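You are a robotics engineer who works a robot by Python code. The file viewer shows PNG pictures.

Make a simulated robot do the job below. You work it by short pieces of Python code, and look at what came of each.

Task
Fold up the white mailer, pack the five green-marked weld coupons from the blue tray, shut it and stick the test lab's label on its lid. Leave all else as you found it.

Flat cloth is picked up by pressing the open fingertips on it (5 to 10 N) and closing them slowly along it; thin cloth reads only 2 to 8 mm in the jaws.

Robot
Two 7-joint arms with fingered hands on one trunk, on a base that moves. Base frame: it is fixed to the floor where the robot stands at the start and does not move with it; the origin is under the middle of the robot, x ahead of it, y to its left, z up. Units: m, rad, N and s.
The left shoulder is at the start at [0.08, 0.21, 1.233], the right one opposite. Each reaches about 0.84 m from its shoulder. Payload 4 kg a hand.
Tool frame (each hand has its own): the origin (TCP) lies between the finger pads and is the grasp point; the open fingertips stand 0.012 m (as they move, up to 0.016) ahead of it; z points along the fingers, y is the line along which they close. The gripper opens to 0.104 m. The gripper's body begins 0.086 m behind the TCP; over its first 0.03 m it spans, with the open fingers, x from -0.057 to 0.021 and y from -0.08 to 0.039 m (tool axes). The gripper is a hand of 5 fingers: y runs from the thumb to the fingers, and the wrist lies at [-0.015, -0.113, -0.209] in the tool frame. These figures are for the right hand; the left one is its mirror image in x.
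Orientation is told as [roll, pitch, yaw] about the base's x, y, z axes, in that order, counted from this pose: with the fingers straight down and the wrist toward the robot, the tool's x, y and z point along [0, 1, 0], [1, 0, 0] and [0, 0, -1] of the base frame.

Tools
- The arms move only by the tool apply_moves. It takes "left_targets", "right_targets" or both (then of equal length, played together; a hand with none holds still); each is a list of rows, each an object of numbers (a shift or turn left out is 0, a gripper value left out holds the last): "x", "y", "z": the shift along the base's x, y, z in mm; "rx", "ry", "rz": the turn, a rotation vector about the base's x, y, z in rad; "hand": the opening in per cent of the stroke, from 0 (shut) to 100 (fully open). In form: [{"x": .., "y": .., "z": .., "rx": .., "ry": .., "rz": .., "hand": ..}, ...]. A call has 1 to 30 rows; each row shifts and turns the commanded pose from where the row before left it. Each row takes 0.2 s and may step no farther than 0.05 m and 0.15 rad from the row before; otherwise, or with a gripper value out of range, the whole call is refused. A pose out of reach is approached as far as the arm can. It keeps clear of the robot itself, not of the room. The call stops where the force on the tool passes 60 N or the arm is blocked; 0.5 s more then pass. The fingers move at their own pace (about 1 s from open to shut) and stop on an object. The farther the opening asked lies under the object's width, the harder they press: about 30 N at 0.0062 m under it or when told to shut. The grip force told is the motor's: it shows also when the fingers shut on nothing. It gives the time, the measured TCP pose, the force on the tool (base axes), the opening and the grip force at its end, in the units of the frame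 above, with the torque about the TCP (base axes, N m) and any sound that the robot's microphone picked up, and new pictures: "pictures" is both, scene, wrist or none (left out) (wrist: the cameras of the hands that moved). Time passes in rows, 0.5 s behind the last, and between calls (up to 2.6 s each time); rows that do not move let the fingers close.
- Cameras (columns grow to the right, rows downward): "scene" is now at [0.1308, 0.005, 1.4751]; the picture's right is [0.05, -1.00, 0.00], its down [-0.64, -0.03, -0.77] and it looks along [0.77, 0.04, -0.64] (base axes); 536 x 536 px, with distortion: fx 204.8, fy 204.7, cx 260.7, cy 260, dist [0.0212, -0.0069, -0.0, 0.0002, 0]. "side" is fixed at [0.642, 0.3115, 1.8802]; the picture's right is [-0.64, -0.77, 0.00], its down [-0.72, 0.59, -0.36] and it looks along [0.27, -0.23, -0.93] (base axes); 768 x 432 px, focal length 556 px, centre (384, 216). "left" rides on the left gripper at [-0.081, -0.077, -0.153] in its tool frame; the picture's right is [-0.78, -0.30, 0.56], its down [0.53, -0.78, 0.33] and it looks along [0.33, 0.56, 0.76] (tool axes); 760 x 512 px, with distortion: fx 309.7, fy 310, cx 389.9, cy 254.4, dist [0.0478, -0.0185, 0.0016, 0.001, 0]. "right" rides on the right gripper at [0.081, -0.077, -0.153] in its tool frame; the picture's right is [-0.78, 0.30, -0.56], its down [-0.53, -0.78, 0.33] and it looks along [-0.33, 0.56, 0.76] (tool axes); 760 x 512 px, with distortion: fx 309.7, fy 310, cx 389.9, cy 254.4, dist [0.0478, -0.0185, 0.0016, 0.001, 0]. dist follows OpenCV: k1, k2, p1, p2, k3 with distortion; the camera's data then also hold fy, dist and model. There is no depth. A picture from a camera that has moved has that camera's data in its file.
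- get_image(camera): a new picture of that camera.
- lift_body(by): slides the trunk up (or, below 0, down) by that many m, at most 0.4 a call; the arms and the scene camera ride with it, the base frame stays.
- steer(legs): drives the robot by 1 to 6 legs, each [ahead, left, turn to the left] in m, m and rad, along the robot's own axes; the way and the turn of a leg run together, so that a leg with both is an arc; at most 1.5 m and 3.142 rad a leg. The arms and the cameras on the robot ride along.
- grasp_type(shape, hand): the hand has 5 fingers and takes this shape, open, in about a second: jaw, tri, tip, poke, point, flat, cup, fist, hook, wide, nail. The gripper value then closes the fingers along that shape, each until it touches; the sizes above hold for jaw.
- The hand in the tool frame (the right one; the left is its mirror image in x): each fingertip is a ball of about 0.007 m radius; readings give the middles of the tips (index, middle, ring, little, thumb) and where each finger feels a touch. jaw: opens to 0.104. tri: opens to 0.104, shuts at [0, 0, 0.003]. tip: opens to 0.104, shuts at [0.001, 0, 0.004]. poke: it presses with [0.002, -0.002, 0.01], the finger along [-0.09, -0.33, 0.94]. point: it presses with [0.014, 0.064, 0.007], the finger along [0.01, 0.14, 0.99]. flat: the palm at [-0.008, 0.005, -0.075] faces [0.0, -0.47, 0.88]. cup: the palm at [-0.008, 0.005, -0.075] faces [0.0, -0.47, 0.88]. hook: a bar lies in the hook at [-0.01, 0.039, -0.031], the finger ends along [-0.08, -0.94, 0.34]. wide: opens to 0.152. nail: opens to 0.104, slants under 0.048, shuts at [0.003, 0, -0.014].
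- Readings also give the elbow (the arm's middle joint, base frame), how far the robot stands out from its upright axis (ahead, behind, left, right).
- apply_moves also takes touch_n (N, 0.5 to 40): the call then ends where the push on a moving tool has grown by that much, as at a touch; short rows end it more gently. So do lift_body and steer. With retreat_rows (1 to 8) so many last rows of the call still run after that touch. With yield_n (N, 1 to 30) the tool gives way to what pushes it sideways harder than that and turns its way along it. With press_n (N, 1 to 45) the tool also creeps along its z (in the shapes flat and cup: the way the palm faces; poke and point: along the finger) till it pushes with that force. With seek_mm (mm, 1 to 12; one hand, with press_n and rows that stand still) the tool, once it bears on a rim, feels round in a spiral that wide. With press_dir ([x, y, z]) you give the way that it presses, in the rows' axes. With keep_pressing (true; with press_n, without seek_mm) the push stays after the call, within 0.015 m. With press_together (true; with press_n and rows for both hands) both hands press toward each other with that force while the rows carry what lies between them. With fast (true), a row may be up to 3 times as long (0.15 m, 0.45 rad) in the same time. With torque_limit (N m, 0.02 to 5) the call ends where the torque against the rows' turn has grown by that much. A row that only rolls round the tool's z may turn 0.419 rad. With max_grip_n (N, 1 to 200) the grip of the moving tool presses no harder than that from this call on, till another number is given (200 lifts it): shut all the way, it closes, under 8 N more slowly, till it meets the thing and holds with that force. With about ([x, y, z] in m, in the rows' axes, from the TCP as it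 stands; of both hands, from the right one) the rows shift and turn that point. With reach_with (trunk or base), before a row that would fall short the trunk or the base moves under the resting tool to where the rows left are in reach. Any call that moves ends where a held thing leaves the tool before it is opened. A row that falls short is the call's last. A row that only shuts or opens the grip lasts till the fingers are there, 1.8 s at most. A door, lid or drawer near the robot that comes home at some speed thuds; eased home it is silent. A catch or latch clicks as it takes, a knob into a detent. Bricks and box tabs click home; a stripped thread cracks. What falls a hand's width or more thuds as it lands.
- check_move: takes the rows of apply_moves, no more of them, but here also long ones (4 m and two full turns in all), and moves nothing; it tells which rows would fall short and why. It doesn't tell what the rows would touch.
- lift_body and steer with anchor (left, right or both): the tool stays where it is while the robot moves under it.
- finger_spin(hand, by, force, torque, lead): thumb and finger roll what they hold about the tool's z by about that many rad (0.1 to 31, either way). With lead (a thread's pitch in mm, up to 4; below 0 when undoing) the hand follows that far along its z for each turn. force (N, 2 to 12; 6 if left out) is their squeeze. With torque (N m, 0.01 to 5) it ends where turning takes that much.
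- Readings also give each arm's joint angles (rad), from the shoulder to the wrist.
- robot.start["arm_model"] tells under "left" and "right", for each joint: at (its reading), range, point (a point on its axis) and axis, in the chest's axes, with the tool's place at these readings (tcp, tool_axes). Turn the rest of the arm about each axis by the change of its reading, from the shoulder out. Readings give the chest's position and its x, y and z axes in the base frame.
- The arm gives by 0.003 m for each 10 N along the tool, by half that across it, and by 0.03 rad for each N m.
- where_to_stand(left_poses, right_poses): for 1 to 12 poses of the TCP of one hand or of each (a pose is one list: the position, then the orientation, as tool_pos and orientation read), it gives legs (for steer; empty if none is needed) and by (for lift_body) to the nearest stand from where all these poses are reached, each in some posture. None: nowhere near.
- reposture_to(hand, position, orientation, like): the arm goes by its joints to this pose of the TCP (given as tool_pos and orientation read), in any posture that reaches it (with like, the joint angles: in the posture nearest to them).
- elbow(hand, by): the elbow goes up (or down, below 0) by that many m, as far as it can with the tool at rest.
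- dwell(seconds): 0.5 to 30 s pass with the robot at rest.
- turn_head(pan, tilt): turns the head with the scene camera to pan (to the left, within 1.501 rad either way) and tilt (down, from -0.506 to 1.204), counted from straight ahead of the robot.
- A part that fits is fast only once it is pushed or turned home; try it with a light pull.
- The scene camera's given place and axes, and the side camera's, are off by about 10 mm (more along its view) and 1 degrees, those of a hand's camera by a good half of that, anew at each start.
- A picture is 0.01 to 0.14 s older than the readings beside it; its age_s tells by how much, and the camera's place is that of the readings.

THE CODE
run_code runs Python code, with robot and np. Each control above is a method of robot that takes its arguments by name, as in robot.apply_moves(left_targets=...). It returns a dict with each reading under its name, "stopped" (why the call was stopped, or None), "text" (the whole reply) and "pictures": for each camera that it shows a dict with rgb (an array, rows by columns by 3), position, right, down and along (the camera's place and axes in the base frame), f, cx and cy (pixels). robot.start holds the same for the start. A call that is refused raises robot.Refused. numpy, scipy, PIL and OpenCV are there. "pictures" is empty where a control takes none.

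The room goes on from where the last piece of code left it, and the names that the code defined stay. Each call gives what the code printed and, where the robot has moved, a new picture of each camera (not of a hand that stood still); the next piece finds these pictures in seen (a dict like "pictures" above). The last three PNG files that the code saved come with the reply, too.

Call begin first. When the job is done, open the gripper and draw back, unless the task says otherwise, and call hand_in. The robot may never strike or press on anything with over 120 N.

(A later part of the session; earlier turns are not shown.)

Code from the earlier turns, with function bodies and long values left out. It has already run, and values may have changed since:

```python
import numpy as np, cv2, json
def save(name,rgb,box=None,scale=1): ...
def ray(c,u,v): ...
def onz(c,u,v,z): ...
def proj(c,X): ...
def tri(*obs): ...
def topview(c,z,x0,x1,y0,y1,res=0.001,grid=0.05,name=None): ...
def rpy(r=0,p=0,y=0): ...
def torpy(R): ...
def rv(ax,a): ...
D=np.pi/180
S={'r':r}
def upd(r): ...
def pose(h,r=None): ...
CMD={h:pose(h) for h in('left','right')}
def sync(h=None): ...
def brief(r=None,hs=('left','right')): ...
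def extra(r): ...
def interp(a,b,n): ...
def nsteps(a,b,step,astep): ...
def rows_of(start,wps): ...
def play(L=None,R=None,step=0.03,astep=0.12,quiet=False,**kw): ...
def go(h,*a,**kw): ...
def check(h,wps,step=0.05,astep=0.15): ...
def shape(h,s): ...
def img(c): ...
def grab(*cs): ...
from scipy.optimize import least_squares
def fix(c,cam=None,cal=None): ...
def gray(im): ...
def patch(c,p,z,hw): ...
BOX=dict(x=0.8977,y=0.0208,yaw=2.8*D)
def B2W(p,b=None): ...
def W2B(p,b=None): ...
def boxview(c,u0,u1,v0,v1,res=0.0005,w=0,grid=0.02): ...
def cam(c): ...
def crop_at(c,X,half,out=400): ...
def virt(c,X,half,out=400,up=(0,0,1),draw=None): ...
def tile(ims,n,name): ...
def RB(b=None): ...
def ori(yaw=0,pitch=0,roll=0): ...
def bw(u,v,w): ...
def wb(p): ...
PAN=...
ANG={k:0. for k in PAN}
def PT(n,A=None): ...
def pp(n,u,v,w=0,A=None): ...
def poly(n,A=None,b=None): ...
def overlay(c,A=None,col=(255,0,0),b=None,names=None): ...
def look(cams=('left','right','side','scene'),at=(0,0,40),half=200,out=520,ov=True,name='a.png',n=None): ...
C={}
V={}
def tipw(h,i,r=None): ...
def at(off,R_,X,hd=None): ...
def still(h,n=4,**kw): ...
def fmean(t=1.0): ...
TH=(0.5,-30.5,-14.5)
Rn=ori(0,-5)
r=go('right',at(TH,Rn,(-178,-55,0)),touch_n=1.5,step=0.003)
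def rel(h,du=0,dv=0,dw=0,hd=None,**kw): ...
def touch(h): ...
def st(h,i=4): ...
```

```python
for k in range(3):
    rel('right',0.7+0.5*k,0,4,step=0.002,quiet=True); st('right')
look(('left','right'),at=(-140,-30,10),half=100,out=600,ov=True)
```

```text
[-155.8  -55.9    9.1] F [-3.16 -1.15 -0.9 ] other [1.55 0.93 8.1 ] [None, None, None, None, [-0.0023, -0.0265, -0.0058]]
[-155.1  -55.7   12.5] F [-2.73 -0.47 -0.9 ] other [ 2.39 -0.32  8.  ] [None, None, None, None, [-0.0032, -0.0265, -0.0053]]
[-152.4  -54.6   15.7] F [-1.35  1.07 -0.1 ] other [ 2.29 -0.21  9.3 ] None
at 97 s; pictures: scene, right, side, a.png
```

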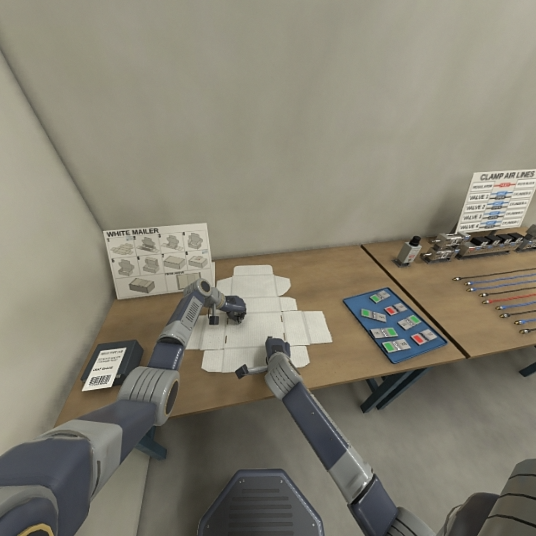

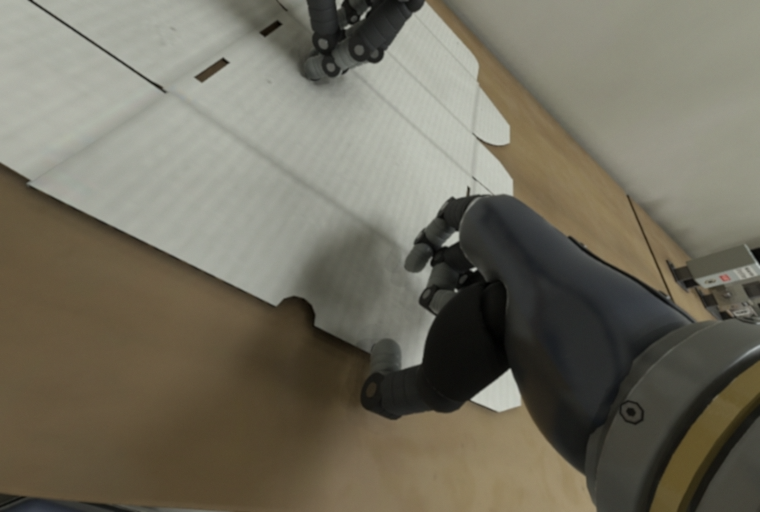

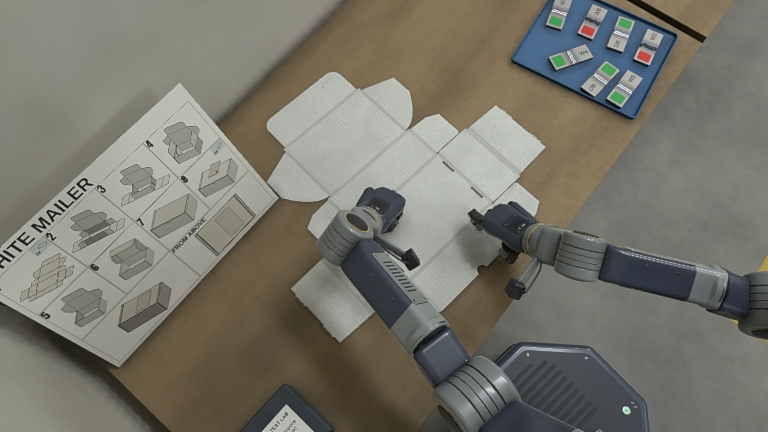

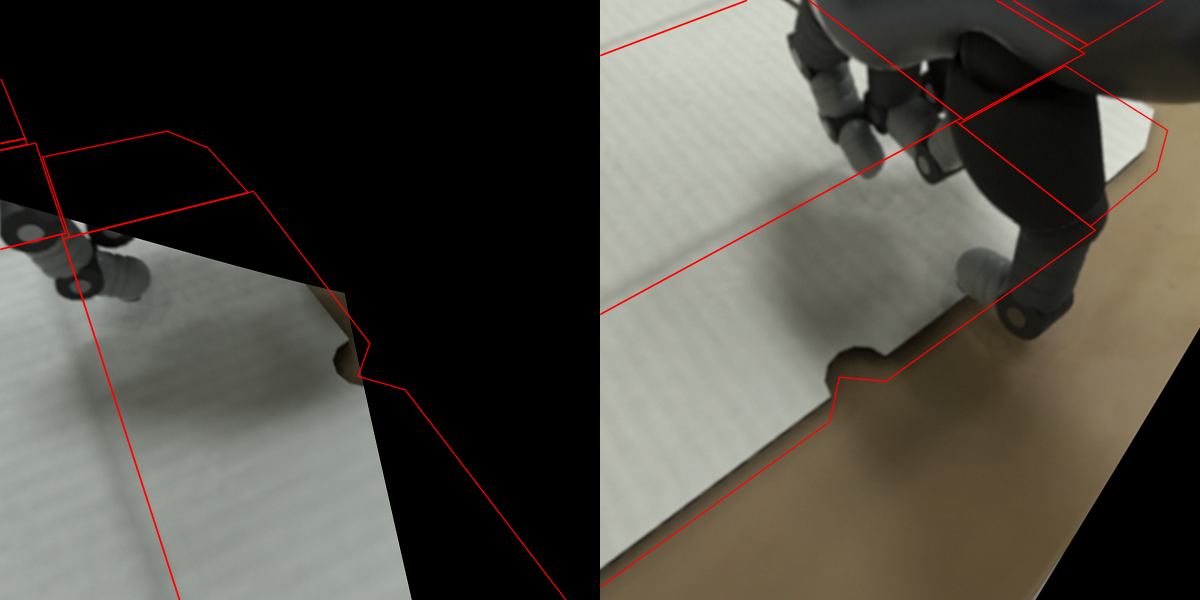

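```python
def free_edges():
    E=[]
    for n,(par,h,ax,pl) in PAN.items():
        if n=='base': continue
        pl=np.array(pl,float); cen=pl.mean(0)
        hinges=[(h,ax)]+[(PAN[m][1],PAN[m][2]) for m in PAN if PAN[m][0]==n]
        for i in range(len(pl)):
            a,b=pl[i],pl[(i+1)%len(pl)]; L=np.linalg.norm(b-a)
            ish=any((abs(ax_[0])>0 and abs(a[1]-h_[1])<.1 and abs(b[1]-h_[1])<.1) or (abs(ax_[1])>0 and abs(a[0]-h_[0])<.1 and abs(b[0]-h_[0])<.1) for h_,ax_ in hinges)
            if L<16: continue
            t=(b-a)/L; nn=np.array([t[1],-t[0]]); nn*=np.sign(nn@((a+b)/2-cen))
            for s in np.arange(5,L-3,7): E.append((n,a+t*s,t,nn,ish))
    return E
EDG=free_edges()
EN=np.array([e[0] for e in EDG]); EP=np.array([[*e[1],0] for e in EDG]); ET=np.array([[*e[2],0] for e in EDG]); EO=np.array([[*e[3],0] for e in EDG]); EH=np.array([e[4] for e in EDG])
def epts(A,b,loc=None):
    loc=EP if loc is None else loc; out=np.zeros_like(EP)
    for n in PAN:
        m=EN==n
        if m.any(): Rm,t=PT(n,A); out[m]=loc[m]@Rm.T+t
    return B2W(out/1000,b)
def hidden(c,X,A,b,skip=None):
    o=W2B(c['position'],b)*1000; Xb=W2B(X,b)*1000; hid=np.zeros(len(X),bool)
    from matplotlib.path import Path
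    for n in PAN:
        Rm,t=PT(n,A); ol=(o-t)@Rm; Xl=(Xb-t)@Rm
        den=Xl[:,2]-ol[2]; s=-ol[2]/np.where(abs(den)<1e-9,1e-9,den); Q=ol+(Xl-ol)*s[:,None]
        hid|=(s>0)&(s<1)&(abs(Xl[:,2])>2.5)&Path(PAN[n][3]).contains_points(Q[:,:2])
    return hid
try:
    import matplotlib.path
except Exception as e:
    print('no mpl')
    def inpoly(pl,Q):
        pl=np.array(pl,float); ins=np.zeros(len(Q),bool)
        for i in range(len(pl)):
            a,b=pl[i],pl[(i+1)%len(pl)]
            if a[1]==b[1]: continue
            ins^=((a[1]>Q[:,1])!=(b[1]>Q[:,1]))&(Q[:,0]<(b[0]-a[0])*(Q[:,1]-a[1])/(b[1]-a[1])+a[0])
        return ins
    def hidden(c,X,A,b,skip=None):
        o=W2B(c['position'],b)*1000; Xb=W2B(X,b)*1000; hid=np.zeros(len(X),bool)
        for n in PAN:
            Rm,t=PT(n,A); ol=(o-t)@Rm; Xl=(Xb-t)@Rm
            den=Xl[:,2]-ol[2]; s=-ol[2]/np.where(abs(den)<1e-9,1e-9,den); Q=ol+(Xl-ol)*s[:,None]
            hid|=(s>0)&(s<1)&(abs(Xl[:,2])>2.5)&inpoly(PAN[n][3],Q[:,:2])
        return hid
from scipy.ndimage import map_coordinates
def fit(free=(),cams=('left','right','side','scene'),pose_=True,rng=(14,7,3),fresh=True,names=None,quiet=False,white=False):
    if fresh:
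        for c in cams: C[c]=cam(c)
    free=list(free)
    def unpack(x):
        b=dict(x=x[0]/1000,y=x[1]/1000,yaw=x[2]*D) if pose_ else BOX
        return {**ANG,**dict(zip(free,x[3:]))},b
    x=np.array([BOX['x']*1000,BOX['y']*1000,BOX['yaw']/D]+[ANG[k] for k in free]); xs=x.copy()
    for rg in rng:
        A,b=unpack(x); X=epts(A,b); XT=epts(A,b,EP+ET); XO=epts(A,b,EP+EO*2); obs=[]
        for cn in cams:
            c=C[cn]; im=c['rgb'].astype(np.float32); H,W_=im.shape[:2]
            d=X-c['position']; dist=np.linalg.norm(d,axis=1)
            ok=(d@c['along']/dist>0.5)&~hidden(c,X,A,b)
            if names: ok&=np.isin(EN,names)
            uv=proj(c,X); t=proj(c,XT)-uv; t/=np.linalg.norm(t,axis=1)[:,None]+1e-9; nn=np.c_[t[:,1],-t[:,0]]
            so=np.sum(nn*(proj(c,XO)-uv),1); nn*=np.sign(so)[:,None]
            ok&=(uv[:,0]>8)&(uv[:,0]<W_-8)&(uv[:,1]>8)&(uv[:,1]<H-8)
            for i in np.where(ok)[0]:
                rp=int(np.clip(rg/1000*c['f']/dist[i],2,40))+3; s=np.arange(-rp,rp+.1,0.5)
                q=uv[i]+s[:,None]*nn[i]
                pr=np.stack([map_coordinates(im[...,k],[q[:,1],q[:,0]],order=1,mode='nearest') for k in range(3)],1)
                g=pr[:-4,2]-pr[4:,2]; k=np.arange(6,len(g)-6)
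                if len(k)==0: continue
                pin=pr[np.clip(k-3,0,None)]; pout=pr[np.clip(k+9,0,len(pr)-1)]
                card=(pin[:,2]>85)&(abs(pin[:,0]-pin[:,2])<0.17*pin[:,0])
                wood=(pout[:,0]>1.25*pout[:,2])&(pout[:,0]>40)
                sc=g[k]*card*wood
                if white and not EH[i] and sc.max()<15: sc=abs(g[k])*card*(pout[:,2]>85)*1.5
                j=np.argmax(sc)
                if sc[j]>15: obs.append((cn,i,uv[i]+s[k[j]+2]*nn[i],nn[i]))
        if len(obs)<6: print('few obs'); return
        G={cn:[o for o in obs if o[0]==cn] for cn in cams}; G={k:(np.array([o[1] for o in v]),np.array([o[2] for o in v]),np.array([o[3] for o in v])) for k,v in G.items() if v}
        def res(y):
            X=epts(*unpack(y)); return np.concatenate([np.sum((proj(C[k],X[i])-q)*n_,1) for k,(i,q,n_) in G.items()]+[(y-xs)*0.02])
        s=least_squares(res,x,loss='cauchy',f_scale=max(0.7,rg/5)); x=s.x
    A,b=unpack(x); ANG.update(A); BOX.update(b)
    if not quiet:
        cnt={k:int(sum(EN[o[1]]==k for o in obs)) for k in free}
        print('fit n',len(obs),'med',round(float(np.median(abs(s.fun))),2),'box',round(BOX['x'],4),round(BOX['y'],4),round(BOX['yaw']/D,2),{k:(round(float(ANG[k]),1),cnt[k]) for k in free})
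fit(['F'])
look(('left','right'),at=(-140,-30,10),half=100,out=600,ov=True); print(wb(tipw('right',4)))
```

```text
no mpl
fit n 600 med 0.37 box 0.9024 0.0222 4.68 {'F': (3.5, 43)}
[-158.8713  -50.5872   15.6731]
at 97 s; pictures: a.png
```

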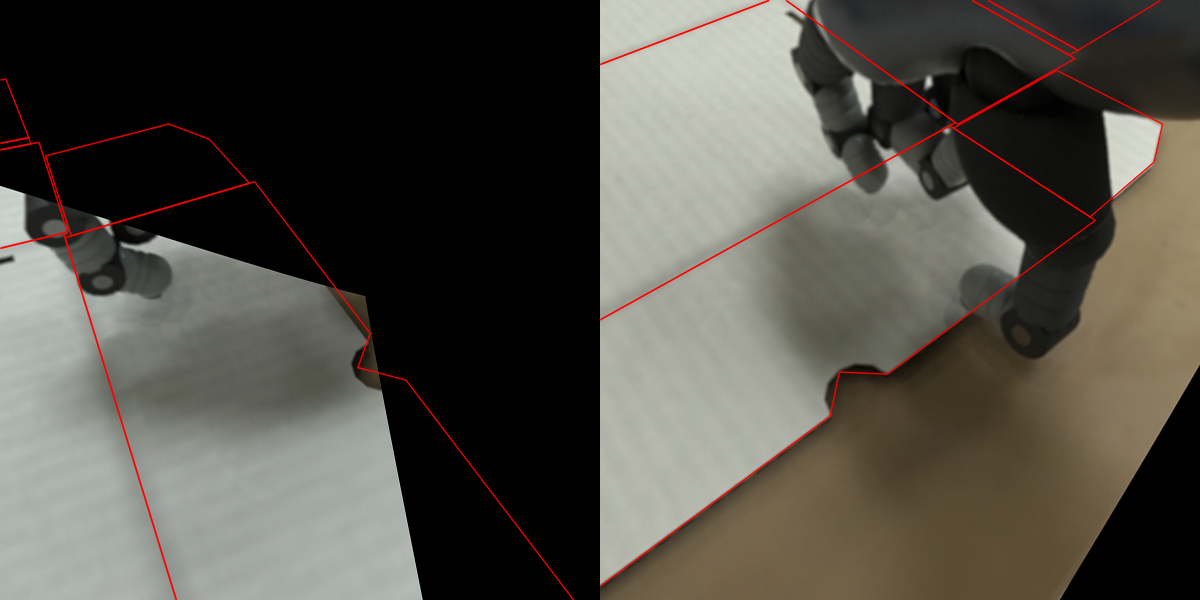

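```python
rel('right',-10,0,0,step=0.004,quiet=True); st('right')
fit(['F','eFL','eFR','oL','oR','iL','iR','B','lid','T'])
look(('right',),at=(-140,-30,10),half=60,out=600,ov=False)
```

```text
[-168.1  -50.4   17.2] F [-0.42  1.04  0.1 ] other [ 1.03 -0.89  9.  ] None
fit n 600 med 0.09 box 0.9026 0.0214 4.75 {'F': (2.7, 45), 'eFL': (-2.6, 23), 'eFR': (-2.2, 34), 'oL': (0.6, 10), 'oR': (-0.6, 13), 'iL': (-1.0, 50), 'iR': (0.9, 94), 'B': (-0.8, 0), 'lid': (1.3, 8), 'T': (-0.5, 98)}
at 98 s; pictures: scene, right, side, a.png
```

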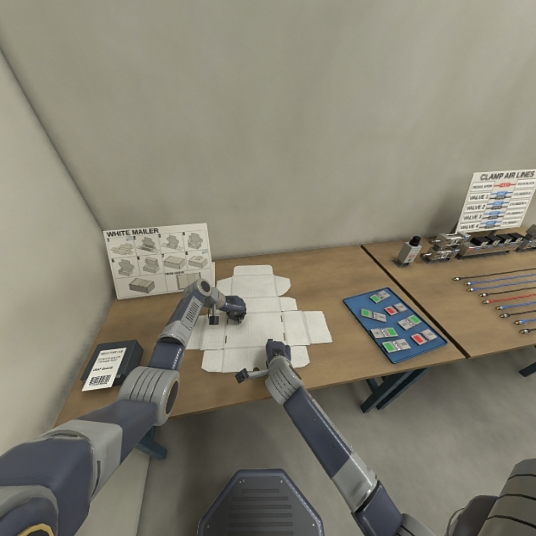

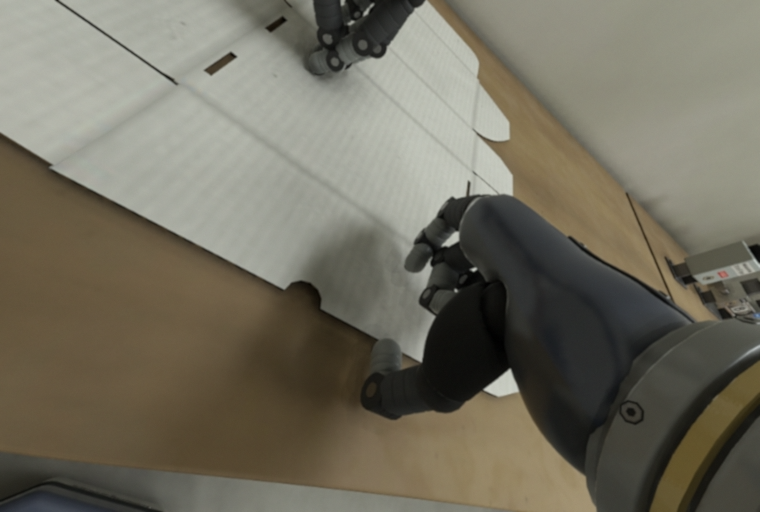

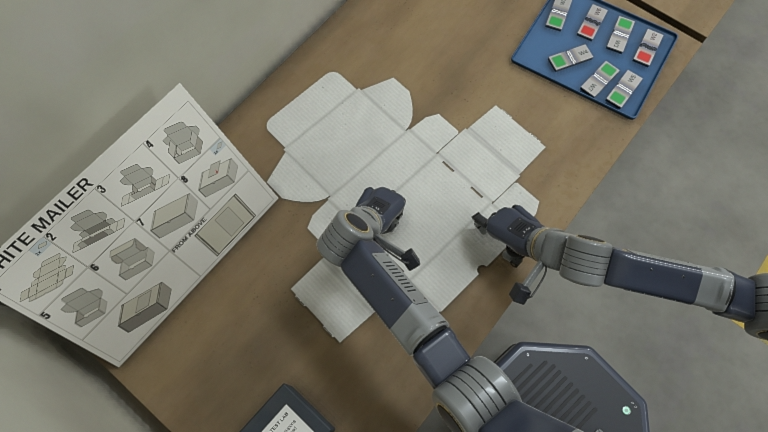

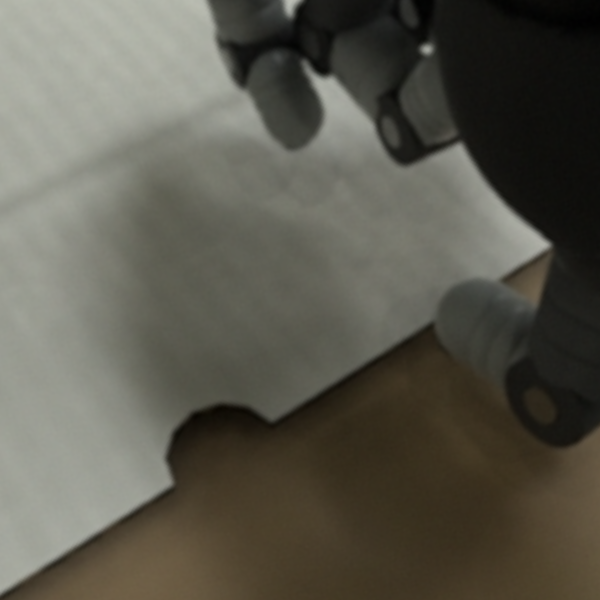

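```python
print(S['r']['left_fingertips'],touch('left'))
for k in ANG: ANG[k]=0.
ANG['F']=2.8
sync()
rel('left',0,0,20,quiet=True)
go('left',at((0,0,11),ori(-85,0),(40,50,15),80),quiet=True); still('left',3,quiet=True)
print(S['r']['left_fingertips'])
go('left',at((0,0,11),ori(-85,0),(40,50,-8)),touch_n=2,step=0.004,quiet=True)
still('left',5,press_n=12,keep_pressing=True)
print(S['r']['left_fingertips'],S['r']['left_wrist_torque'],S['r']['left_joint angles'])
fit(['F'])
```

```text
[[-0.0048, -0.0016, 0.0015], [0.0102, -0.0007, 0.002], [0.0272, 0.0034, 0.0007], [0.042, 0.0053, -0.0122], [0.0008, 0.0107, -0.0053]] None
[[-0.0065, 0.0485, 0.0045], [0.0103, 0.0486, 0.0031], [0.0274, 0.0487, 0.001], [0.043, 0.0504, -0.0151], [-0.0005, -0.0502, 0.0032]]
L p [0.9353 0.0733 0.8645] o [ -0.1  -0.9 -80.3] F [-4.1, 2.1, 12.8] w 0.0836 g 0.1
  | left_mean force: [-2.47, 1.32, 10.06]
  | left_still pressing with: 12
  | left_touch: [-, [0.0103, 0.0488, 0.0117], -, -, -]
  | right_mean force: [-0.02, -0.01, -0.16]
  | left joints allow a turn about the tool's z of: [0.0, -2.618]
[[-0.0065, 0.0485, 0.0045], [0.0092, 0.0469, 0.0036], [0.0274, 0.0487, 0.001], [0.043, 0.0504, -0.0151], [-0.0005, -0.0502, 0.0032]] [-0.54, -0.19, -0.13] [-0.016, 0.972, -0.157, 0.279, 0.84, -1.204, -1.625]
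fit n 556 med 0.06 box 0.9027 0.022 4.62 {'F': (3.4, 40)}
at 104 s; pictures: scene, left, side
```

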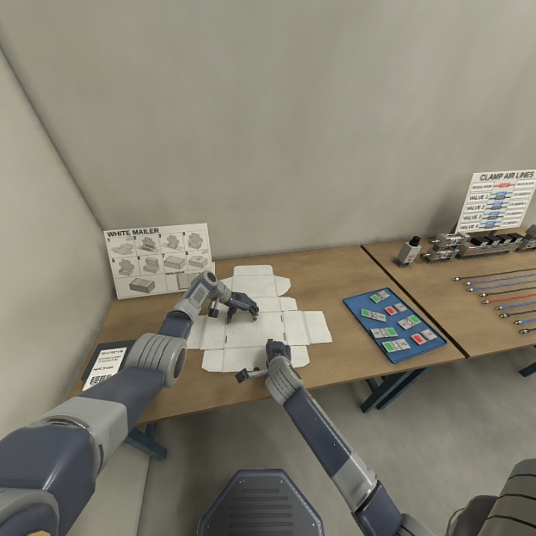

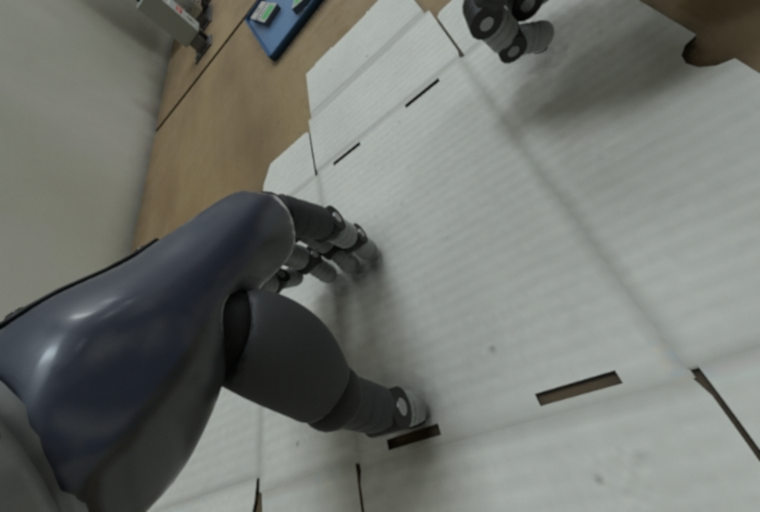

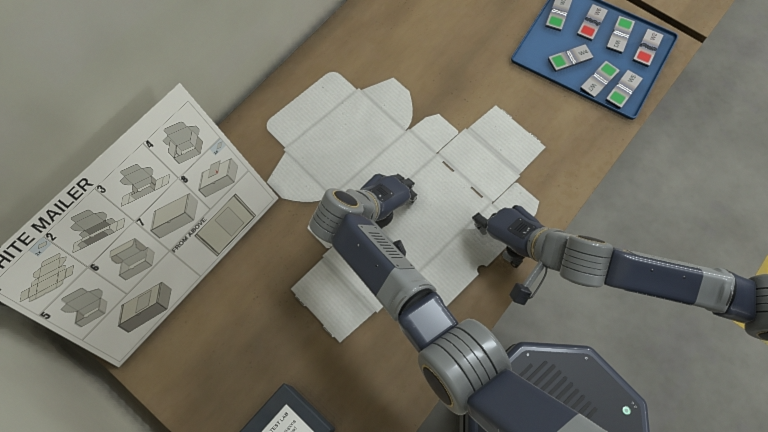

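```python
sync()
play(L=(CMD['left'][0]+[-0.10,0.02,0.08],CMD['left'][1]),R=(CMD['right'][0]+[-0.07,-0.04,0.10],CMD['right'][1]),quiet=True)
r=upd(robot.steer(legs=[[0.11,0.02,0.02]])); sync(); print(r['robot x, y, heading'],r['stopped'])
def cop(h):
    r=S['r']; F=np.array(r[h+'_contact_force']); T=np.array(r[h+'_wrist_torque']); R_=pose(h)[1]
    F=R_.T@F;T=R_.T@T
    return (T[0]+F[1]*0.011)/F[2]*1000   # mm along tool y
def pin(h,X,yaw,hd=80,N=12,pitch=-1.5,roll=0,up=25,off=(0,0,11)):
    Rp=ori(yaw,pitch,roll)
    go(h,at(off,Rp,(X[0],X[1],up),hd),quiet=True); still(h,2,quiet=True); sync(h)
    go(h,at(off,Rp,(X[0],X[1],6)),step=0.01,quiet=True)
    go(h,at(off,Rp,(X[0],X[1],-8)),touch_n=2,step=0.003,quiet=True)
    still(h,5,press_n=N,keep_pressing=True,quiet=True)
    print('pin',h,np.round(wb(pose(h)[0]),1),S['r'][h+'_contact_force'],'cop',round(cop(h)),[t is not None for t in (touch(h) or [])],S['r'][h+'_joint angles'])
pin('left',(40,50),-85)
```

```text
[0.4431, 0.0032, 0.063] None
pin left [41.6 49.7 10.2] [-2.3, -1.0, 12.5] cop -34 [False, True, False, False, True] [0.014, 0.506, -0.23, 1.042, 0.756, -1.363, -1.358]
at 114 s; pictures: scene, right, left, side
```

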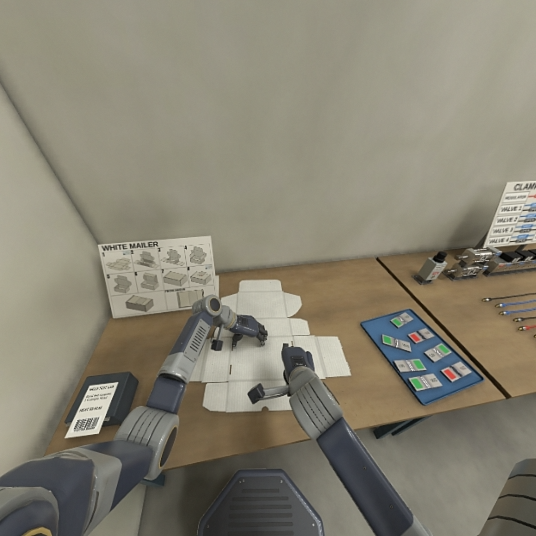

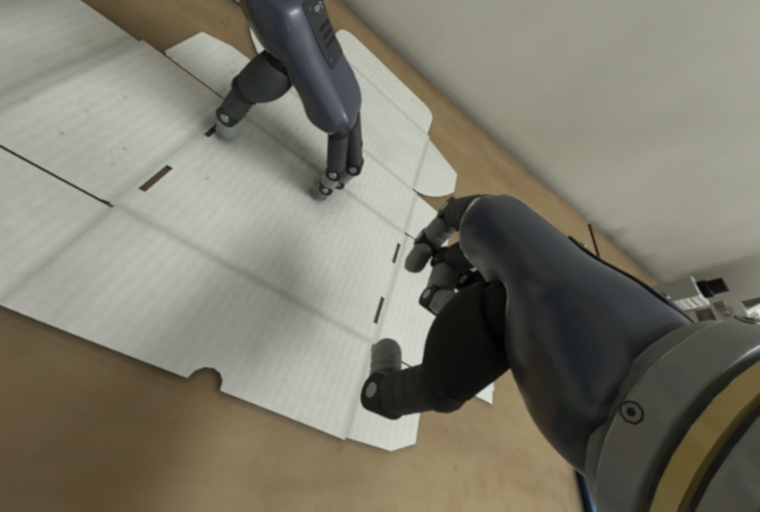

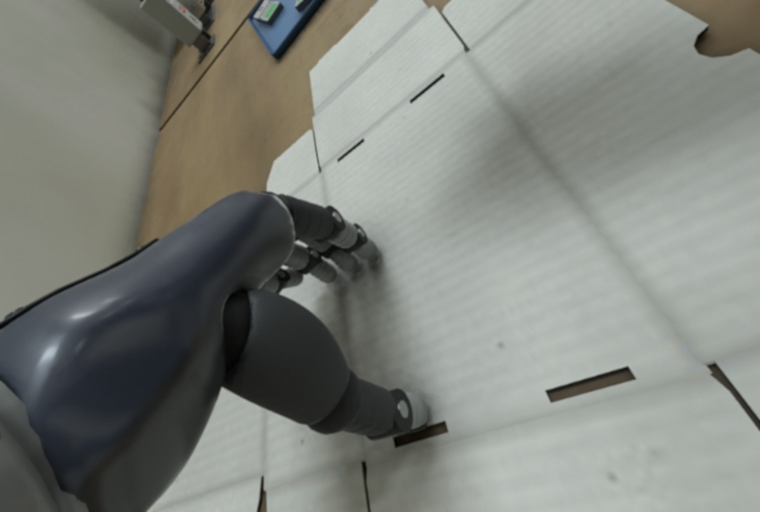

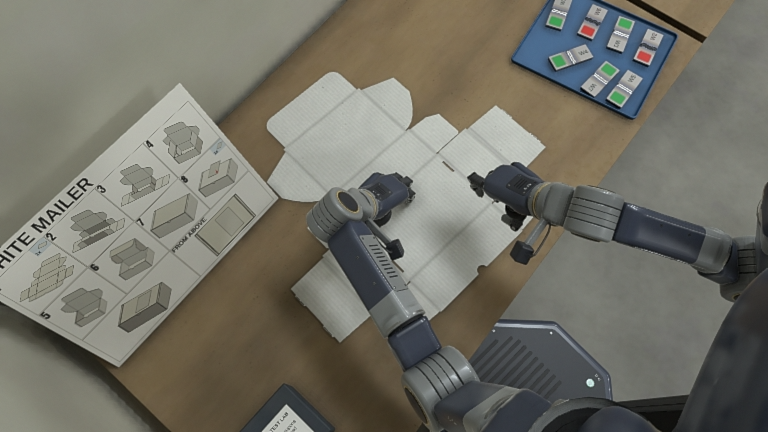

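```python
def tipoff(h,i): return np.array(S['r'][h+'_fingertips'][i])*1000
def place(h,i,R_,X,hd=None,step=0.03,**kw):
    sync(h); return go(h,at(tipoff(h,i),R_,X,hd),step=step,quiet=True,**kw)
fit(['F'])
Rn=ori(0,-7)
go('right',at(TH,Rn,(-172,25,40),52),quiet=True); still('right',3,quiet=True); print(tipoff('right',4),tipoff('right',0))
place('right',4,Rn,(-170,25,12))
place('right',4,Rn,(-170,25,-2),touch_n=1.5,step=0.002); st('right')
p=wb(tipw('right',4)); rel('right',-165-p[0],0,0.5,step=0.002,quiet=True); st('right')
r=rel('right',8,0,0,step=0.001,touch_n=3,quiet=True); print(r['stopped']); st('right')
fit(['F'])
look(('right',),at=(-150,25,10),half=50,out=600,ov=False)
```

```text
fit n 617 med 0.43 box 0.903 0.0215 4.63 {'F': (1.7, 80)}
[ -0.1 -34.6 -10.9] [-0.5 33.8 -8.8]
[-170.9   25.2    4.5] F [-0.43  0.94  1.9 ] other [-0.55 -1.86 12.9 ] [None, None, None, None, [-0.0021, -0.0306, -0.0007]]
[-164.8   25.8    5.5] F [-0.63 -0.35  0.5 ] other [-1.8  -1.16 13.2 ] [None, None, None, None, [-0.0035, -0.031, -0.0007]]
stopped in row 6 (right hand): the force on the tool changed by as much as was asked; the commanded pose now lies on the row's line, as far along as the tool got
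[-160.8   24.7    5.4] F [-2.19  1.48  1.8 ] other [-1.43 -1.59 12.4 ] [None, None, None, None, [-0.0018, -0.0324, -0.0036]]
fit n 617 med 0.29 box 0.9028 0.0217 4.61 {'F': (1.4, 59)}
at 124 s; pictures: scene, right, side, a.png
```

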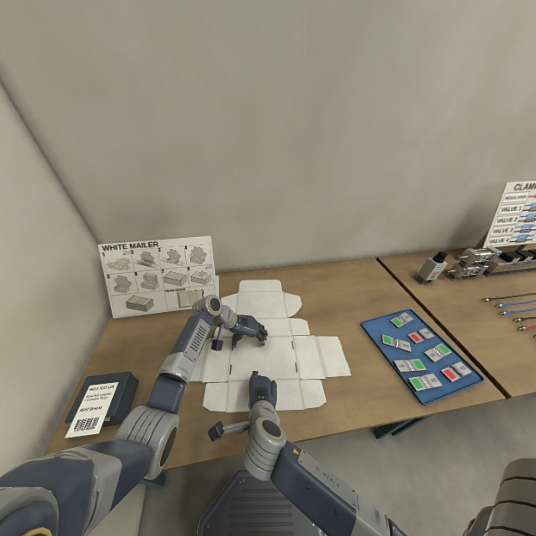

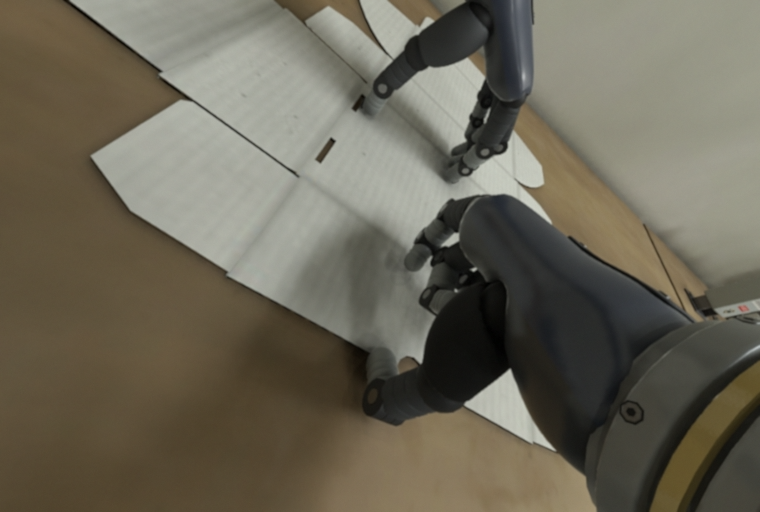

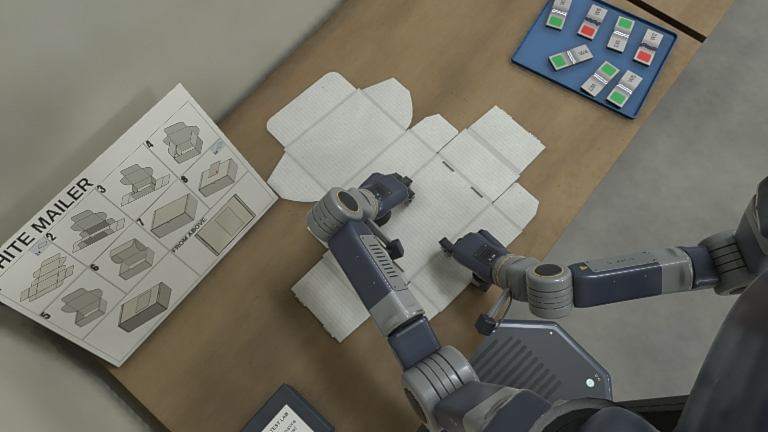

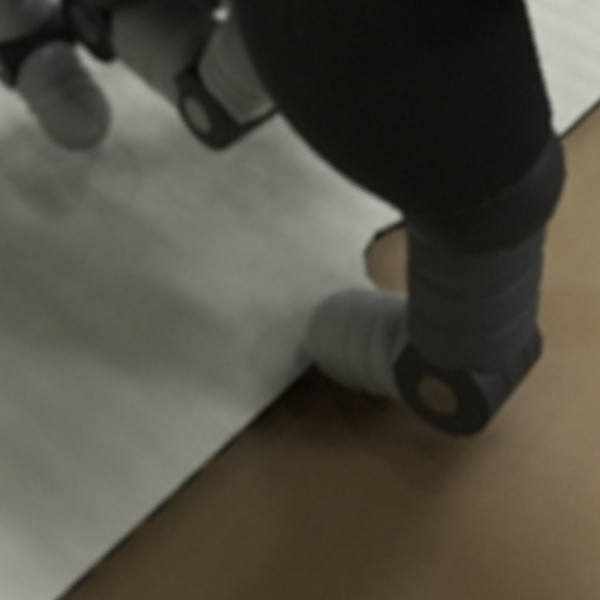

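```python
p0,Rc=CMD['right']
def arcF(th,pre): return (p0+RB()@np.array([82*(1-np.cos(th*D))+pre*np.cos(th*D),0,82*np.sin(th*D)-pre*np.sin(th*D)])/1000,Rc)
go('right',[arcF(0,1.5)],quiet=True); st('right')
go('right',[arcF(t,1.5) for t in (2,4,6,8)],quiet=True); st('right'); ANG['F']=8; fit(['F'])
go('right',[arcF(t,1.5) for t in (10,12,14,16)],quiet=True); st('right'); ANG['F']+=5; fit(['F'])
look(('right',),at=(-150,25,20),half=80,out=600,ov=True)
```

```text
[-160.2   24.7    5.6] F [-3.96  0.62  2.8 ] other [-0.22 -1.49 11.2 ] [None, None, None, None, [-0.0013, -0.0322, -0.0027]]
[-155.4   24.5   16.2] F [ 0.45 -0.64 -0.2 ] other [-1.19 -1.11 13.6 ] None
fit n 614 med 0.38 box 0.9036 0.0214 4.83 {'F': (1.2, 55)}
[-155.3   24.9   26.8] F [ 0.16  0.69 -0.6 ] other [-2.38 -0.9  12.4 ] None
fit n 632 med 0.38 box 0.9036 0.0215 4.81 {'F': (2.8, 60)}
at 129 s; pictures: scene, right, side, a.png
```

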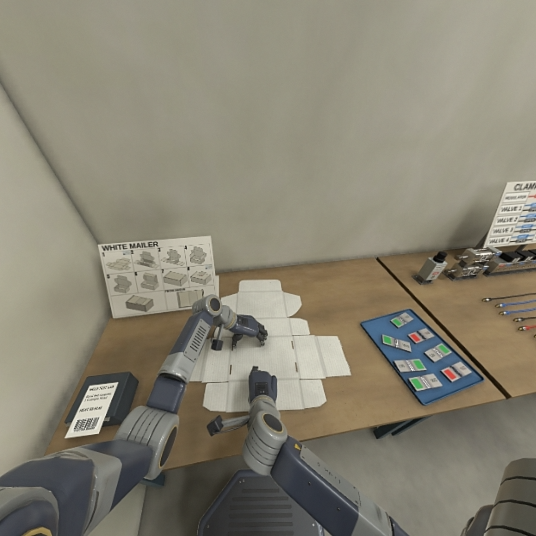

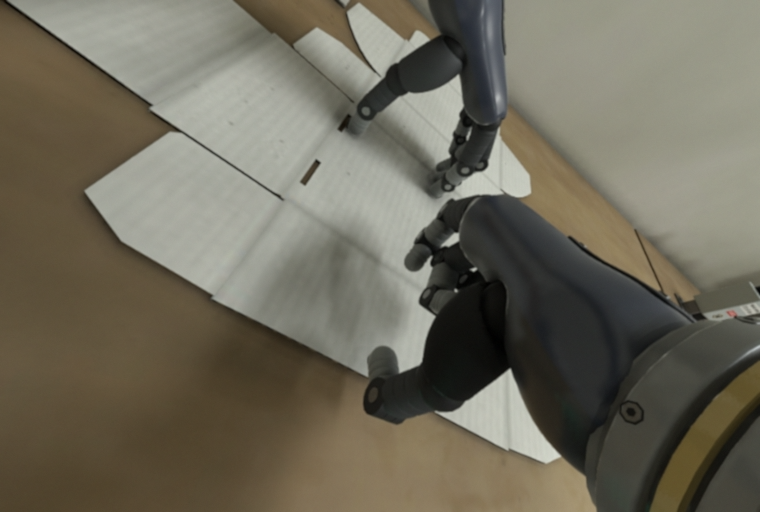

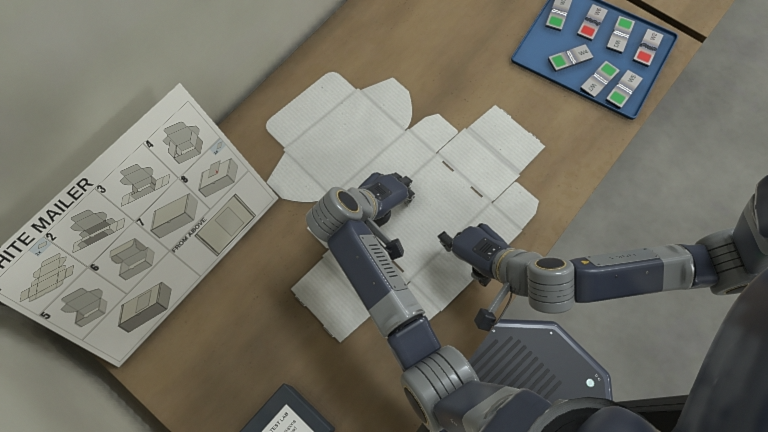

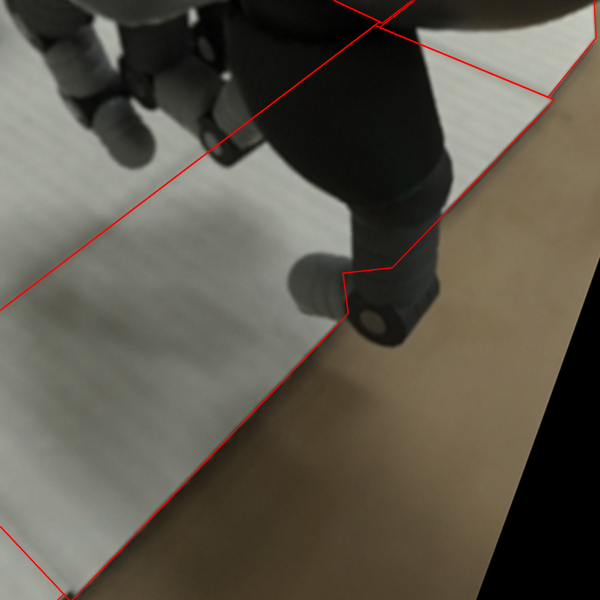

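```python
Rn=ori(0,-4)
go('right',at(TH,Rn,(-172,25,25),45),quiet=True); still('right',3,quiet=True); print(tipoff('right',4),tipoff('right',0))
place('right',4,Rn,(-168,25,10))
place('right',4,Rn,(-168,25,-2),touch_n=1.5,step=0.002); st('right')
p=wb(tipw('right',4)); rel('right',-164-p[0],0,0,step=0.002,quiet=True); st('right')
for k in range(4):
    r=rel('right',1.5,0,0,step=0.0015,quiet=True); st('right')
fit(['F'])
look(('right',),at=(-150,25,10),half=40,out=600,ov=False)
```

```text
[  1.  -31.3 -14.5] [  1.1  30.5 -14.2]
[-166.1   24.     5.9] F [-0.65 -0.55  1.7 ] other [-0.8   0.07 11.5 ] [None, None, None, None, [-0.0013, -0.0257, -0.0065]]
[-165.9   23.7    4.8] F [ 0.5  -0.04  1.1 ] other [-1.88 -0.85 13.4 ] [None, None, None, None, [-0.0029, -0.0264, -0.0057]]
[-162.9   24.5    5.4] F [-0.62 -0.25  0.5 ] other [-0.75 -0.54 12.2 ] None
[-162.2   23.7    3.1] F [-0.41 -0.07  1.5 ] other [-0.72 -1.34 11.2 ] [None, None, None, None, [0.0005, -0.026, -0.0082]]
[-160.7   25.1    4.2] F [-3.84  0.83  0.9 ] other [-0.18 -0.99 12.2 ] [None, None, None, None, [-0.001, -0.0262, -0.0082]]
[-161.8   25.8    4.9] F [-4.5   0.18  1.7 ] other [ 0.65 -1.86 11.7 ] [None, None, None, None, [-0.0012, -0.0276, -0.0075]]
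fit n 589 med 0.09 box 0.9036 0.0217 4.91 {'F': (2.2, 57)}
at 139 s; pictures: scene, right, side, a.png
```

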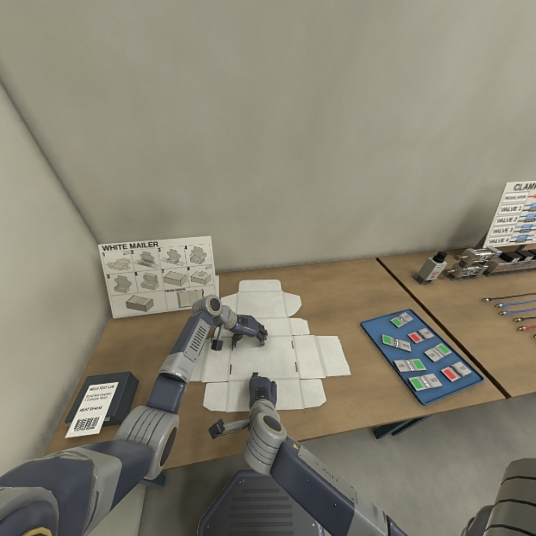

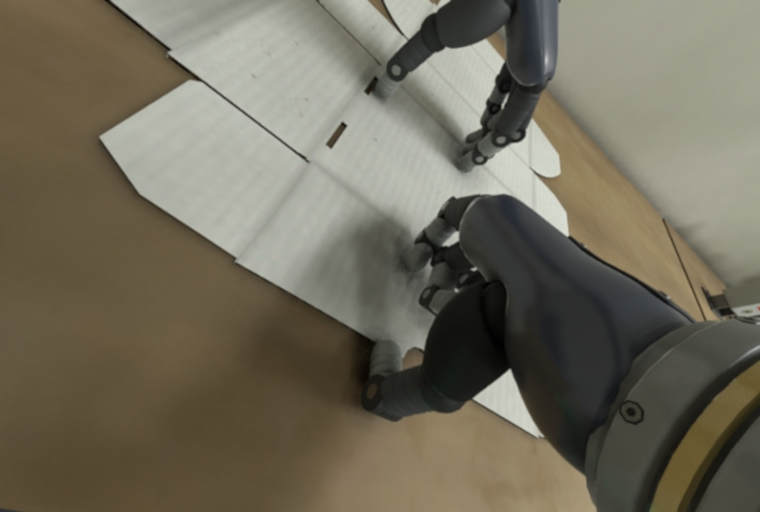

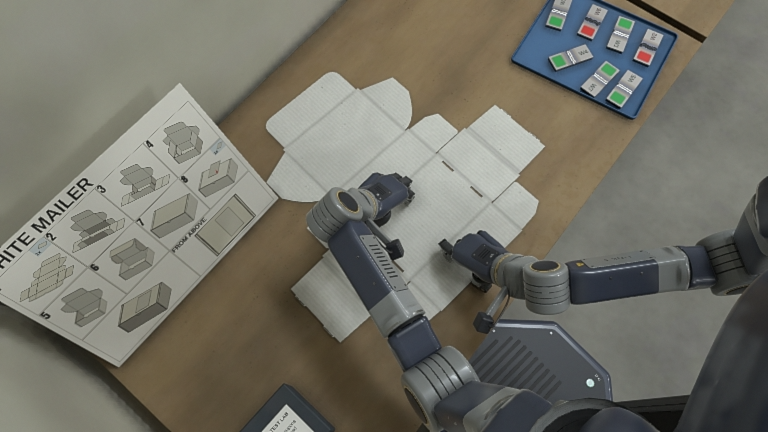

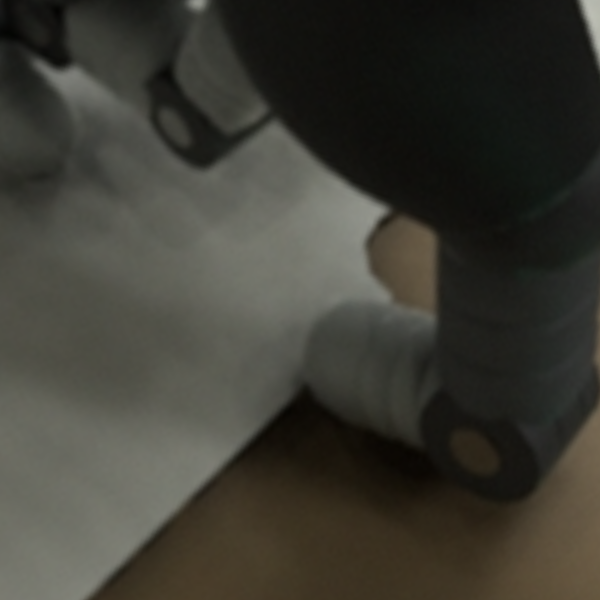

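```python
p0,Rc=CMD['right']
for t in (2,4,6,9,12):
    go('right',[arcF(t,0.5)],quiet=True,step=0.002); st('right')
    if touch('right') is None: break
ANG['F']=t; fit(['F'])
look(('right',),at=(-150,25,20),half=80,out=600,ov=True)
```

```text
[-161.4   26.2    5.4] F [-4.64 -0.3  -0.5 ] other [ 0.26 -0.52 12.1 ] [None, None, None, None, [-0.0018, -0.0256, -0.0071]]
[-160.1   24.9    7.9] F [-3.99 -0.86 -0.9 ] other [-0.42 -0.26 12.2 ] [None, None, None, None, [-0.0025, -0.0265, -0.0054]]
[-159.5   24.2   11.9] F [-3.66 -0.59 -1.4 ] other [ 0.33 -0.83 11.4 ] [None, None, None, None, [-0.0015, -0.0263, -0.0058]]
[-158.5   23.    15.7] F [-4.21 -1.14 -1.7 ] other [ 0.3  -1.13 11.9 ] [None, None, None, None, [-0.0019, -0.027, -0.0059]]
[-154.6   24.7   22.4] F [-0.61 -0.15 -0.2 ] other [ 0.74 -0.77 12.5 ] None
fit n 605 med 0.3 box 0.9067 0.0217 5.51 {'F': (2.9, 60)}
at 146 s; pictures: scene, right, side, a.png
```

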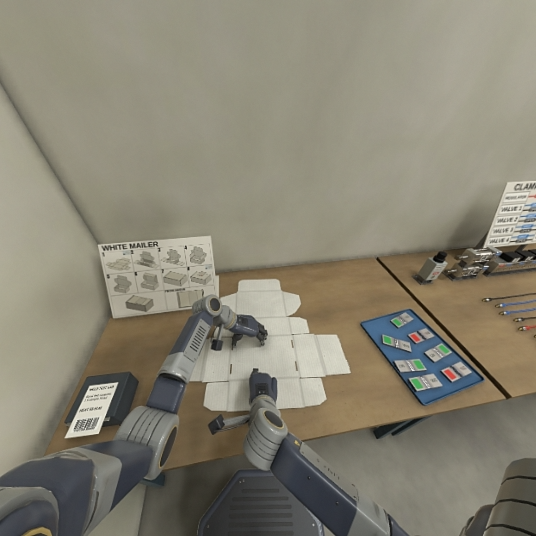

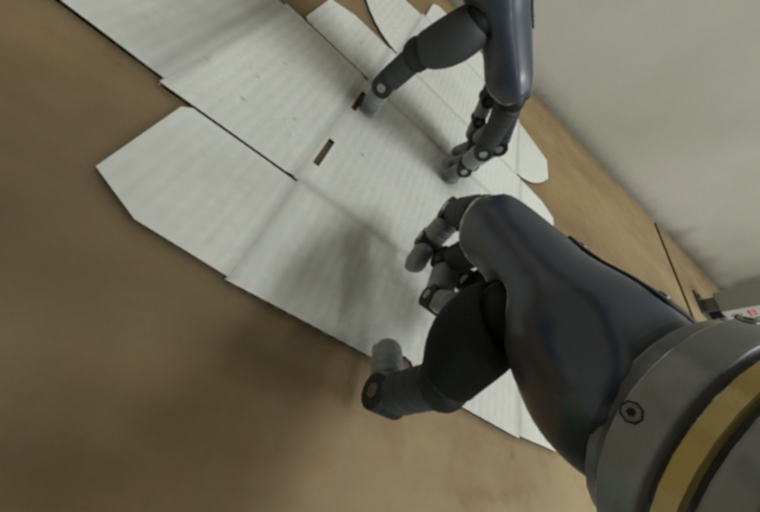

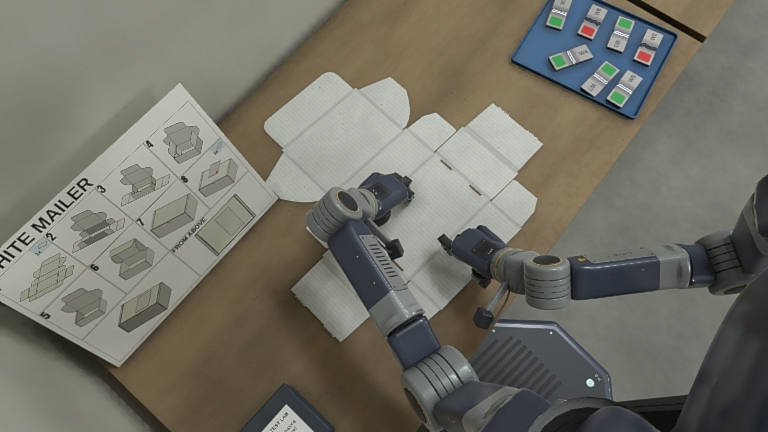

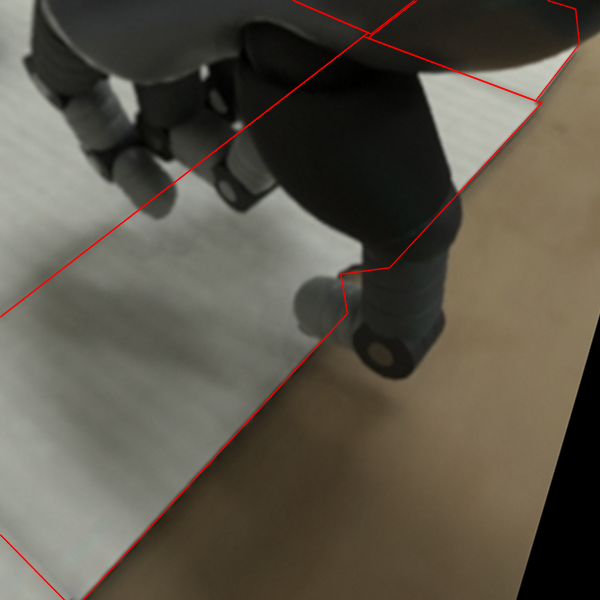

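```python
def unpin(h,up=25):
    sync(h); rel(h,0,0,up,quiet=True)
place('right',4,Rn,(-172,25,22))
unpin('left',12)
pin('left',(35,45),-85,N=22,pitch=-0.8,up=12)
fit(['F'])
place('right',4,Rn,(-168,28,10))
place('right',4,Rn,(-168,28,-2),touch_n=1.5,step=0.002); st('right')
p=wb(tipw('right',4)); rel('right',-162-p[0],0,0.3,step=0.002,quiet=True); st('right')
ud=(RB()@[1,0,0]).tolist()
still('right',5,press_n=7,press_dir=ud,quiet=True); print(wb(tipw('right',4)),S['r']['right_contact_force'],touch('right'))
p0,Rc=CMD['right']
go('right',[arcF(t,0) for t in np.arange(2.5,26,2.5)],press_n=7,press_dir=ud,quiet=True); st('right')
ANG['F']=22; fit(['F'])
look(('right',),at=(-130,25,20),half=100,out=600,ov=True)
```

```text
pin left [36.  42.7 10.6] [-4.0, 2.2, 22.5] cop 0 [False, True, False, False, True] [0.0, 0.49, -0.232, 1.061, 0.745, -1.34, -1.328]
fit n 610 med 0.19 box 0.9064 0.0218 5.48 {'F': (2.5, 61)}
[-166.8   30.2    6.1] F [ 0.23  0.28 -0.1 ] other [-3.69  3.47 21.4 ] None
[-162.6   28.6    6.3] F [ 0.49 -0.15 -0.4 ] other [-4.33  3.03 22.8 ] [None, None, None, None, [-0.0021, -0.025, -0.0076]]
[-160.2591   28.5403    4.6379] [-6.6, -1.3, 1.5] [None, None, None, None, [-0.0009, -0.0267, -0.0073]]
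[-144.8   29.1   38.8] F [-0.76  0.47  0.5 ] other [-1.83  2.89 22.9 ] None
fit n 621 med 0.46 box 0.9087 0.0214 5.42 {'F': (1.5, 56)}
at 161 s; pictures: scene, right, left, side, a.png
```

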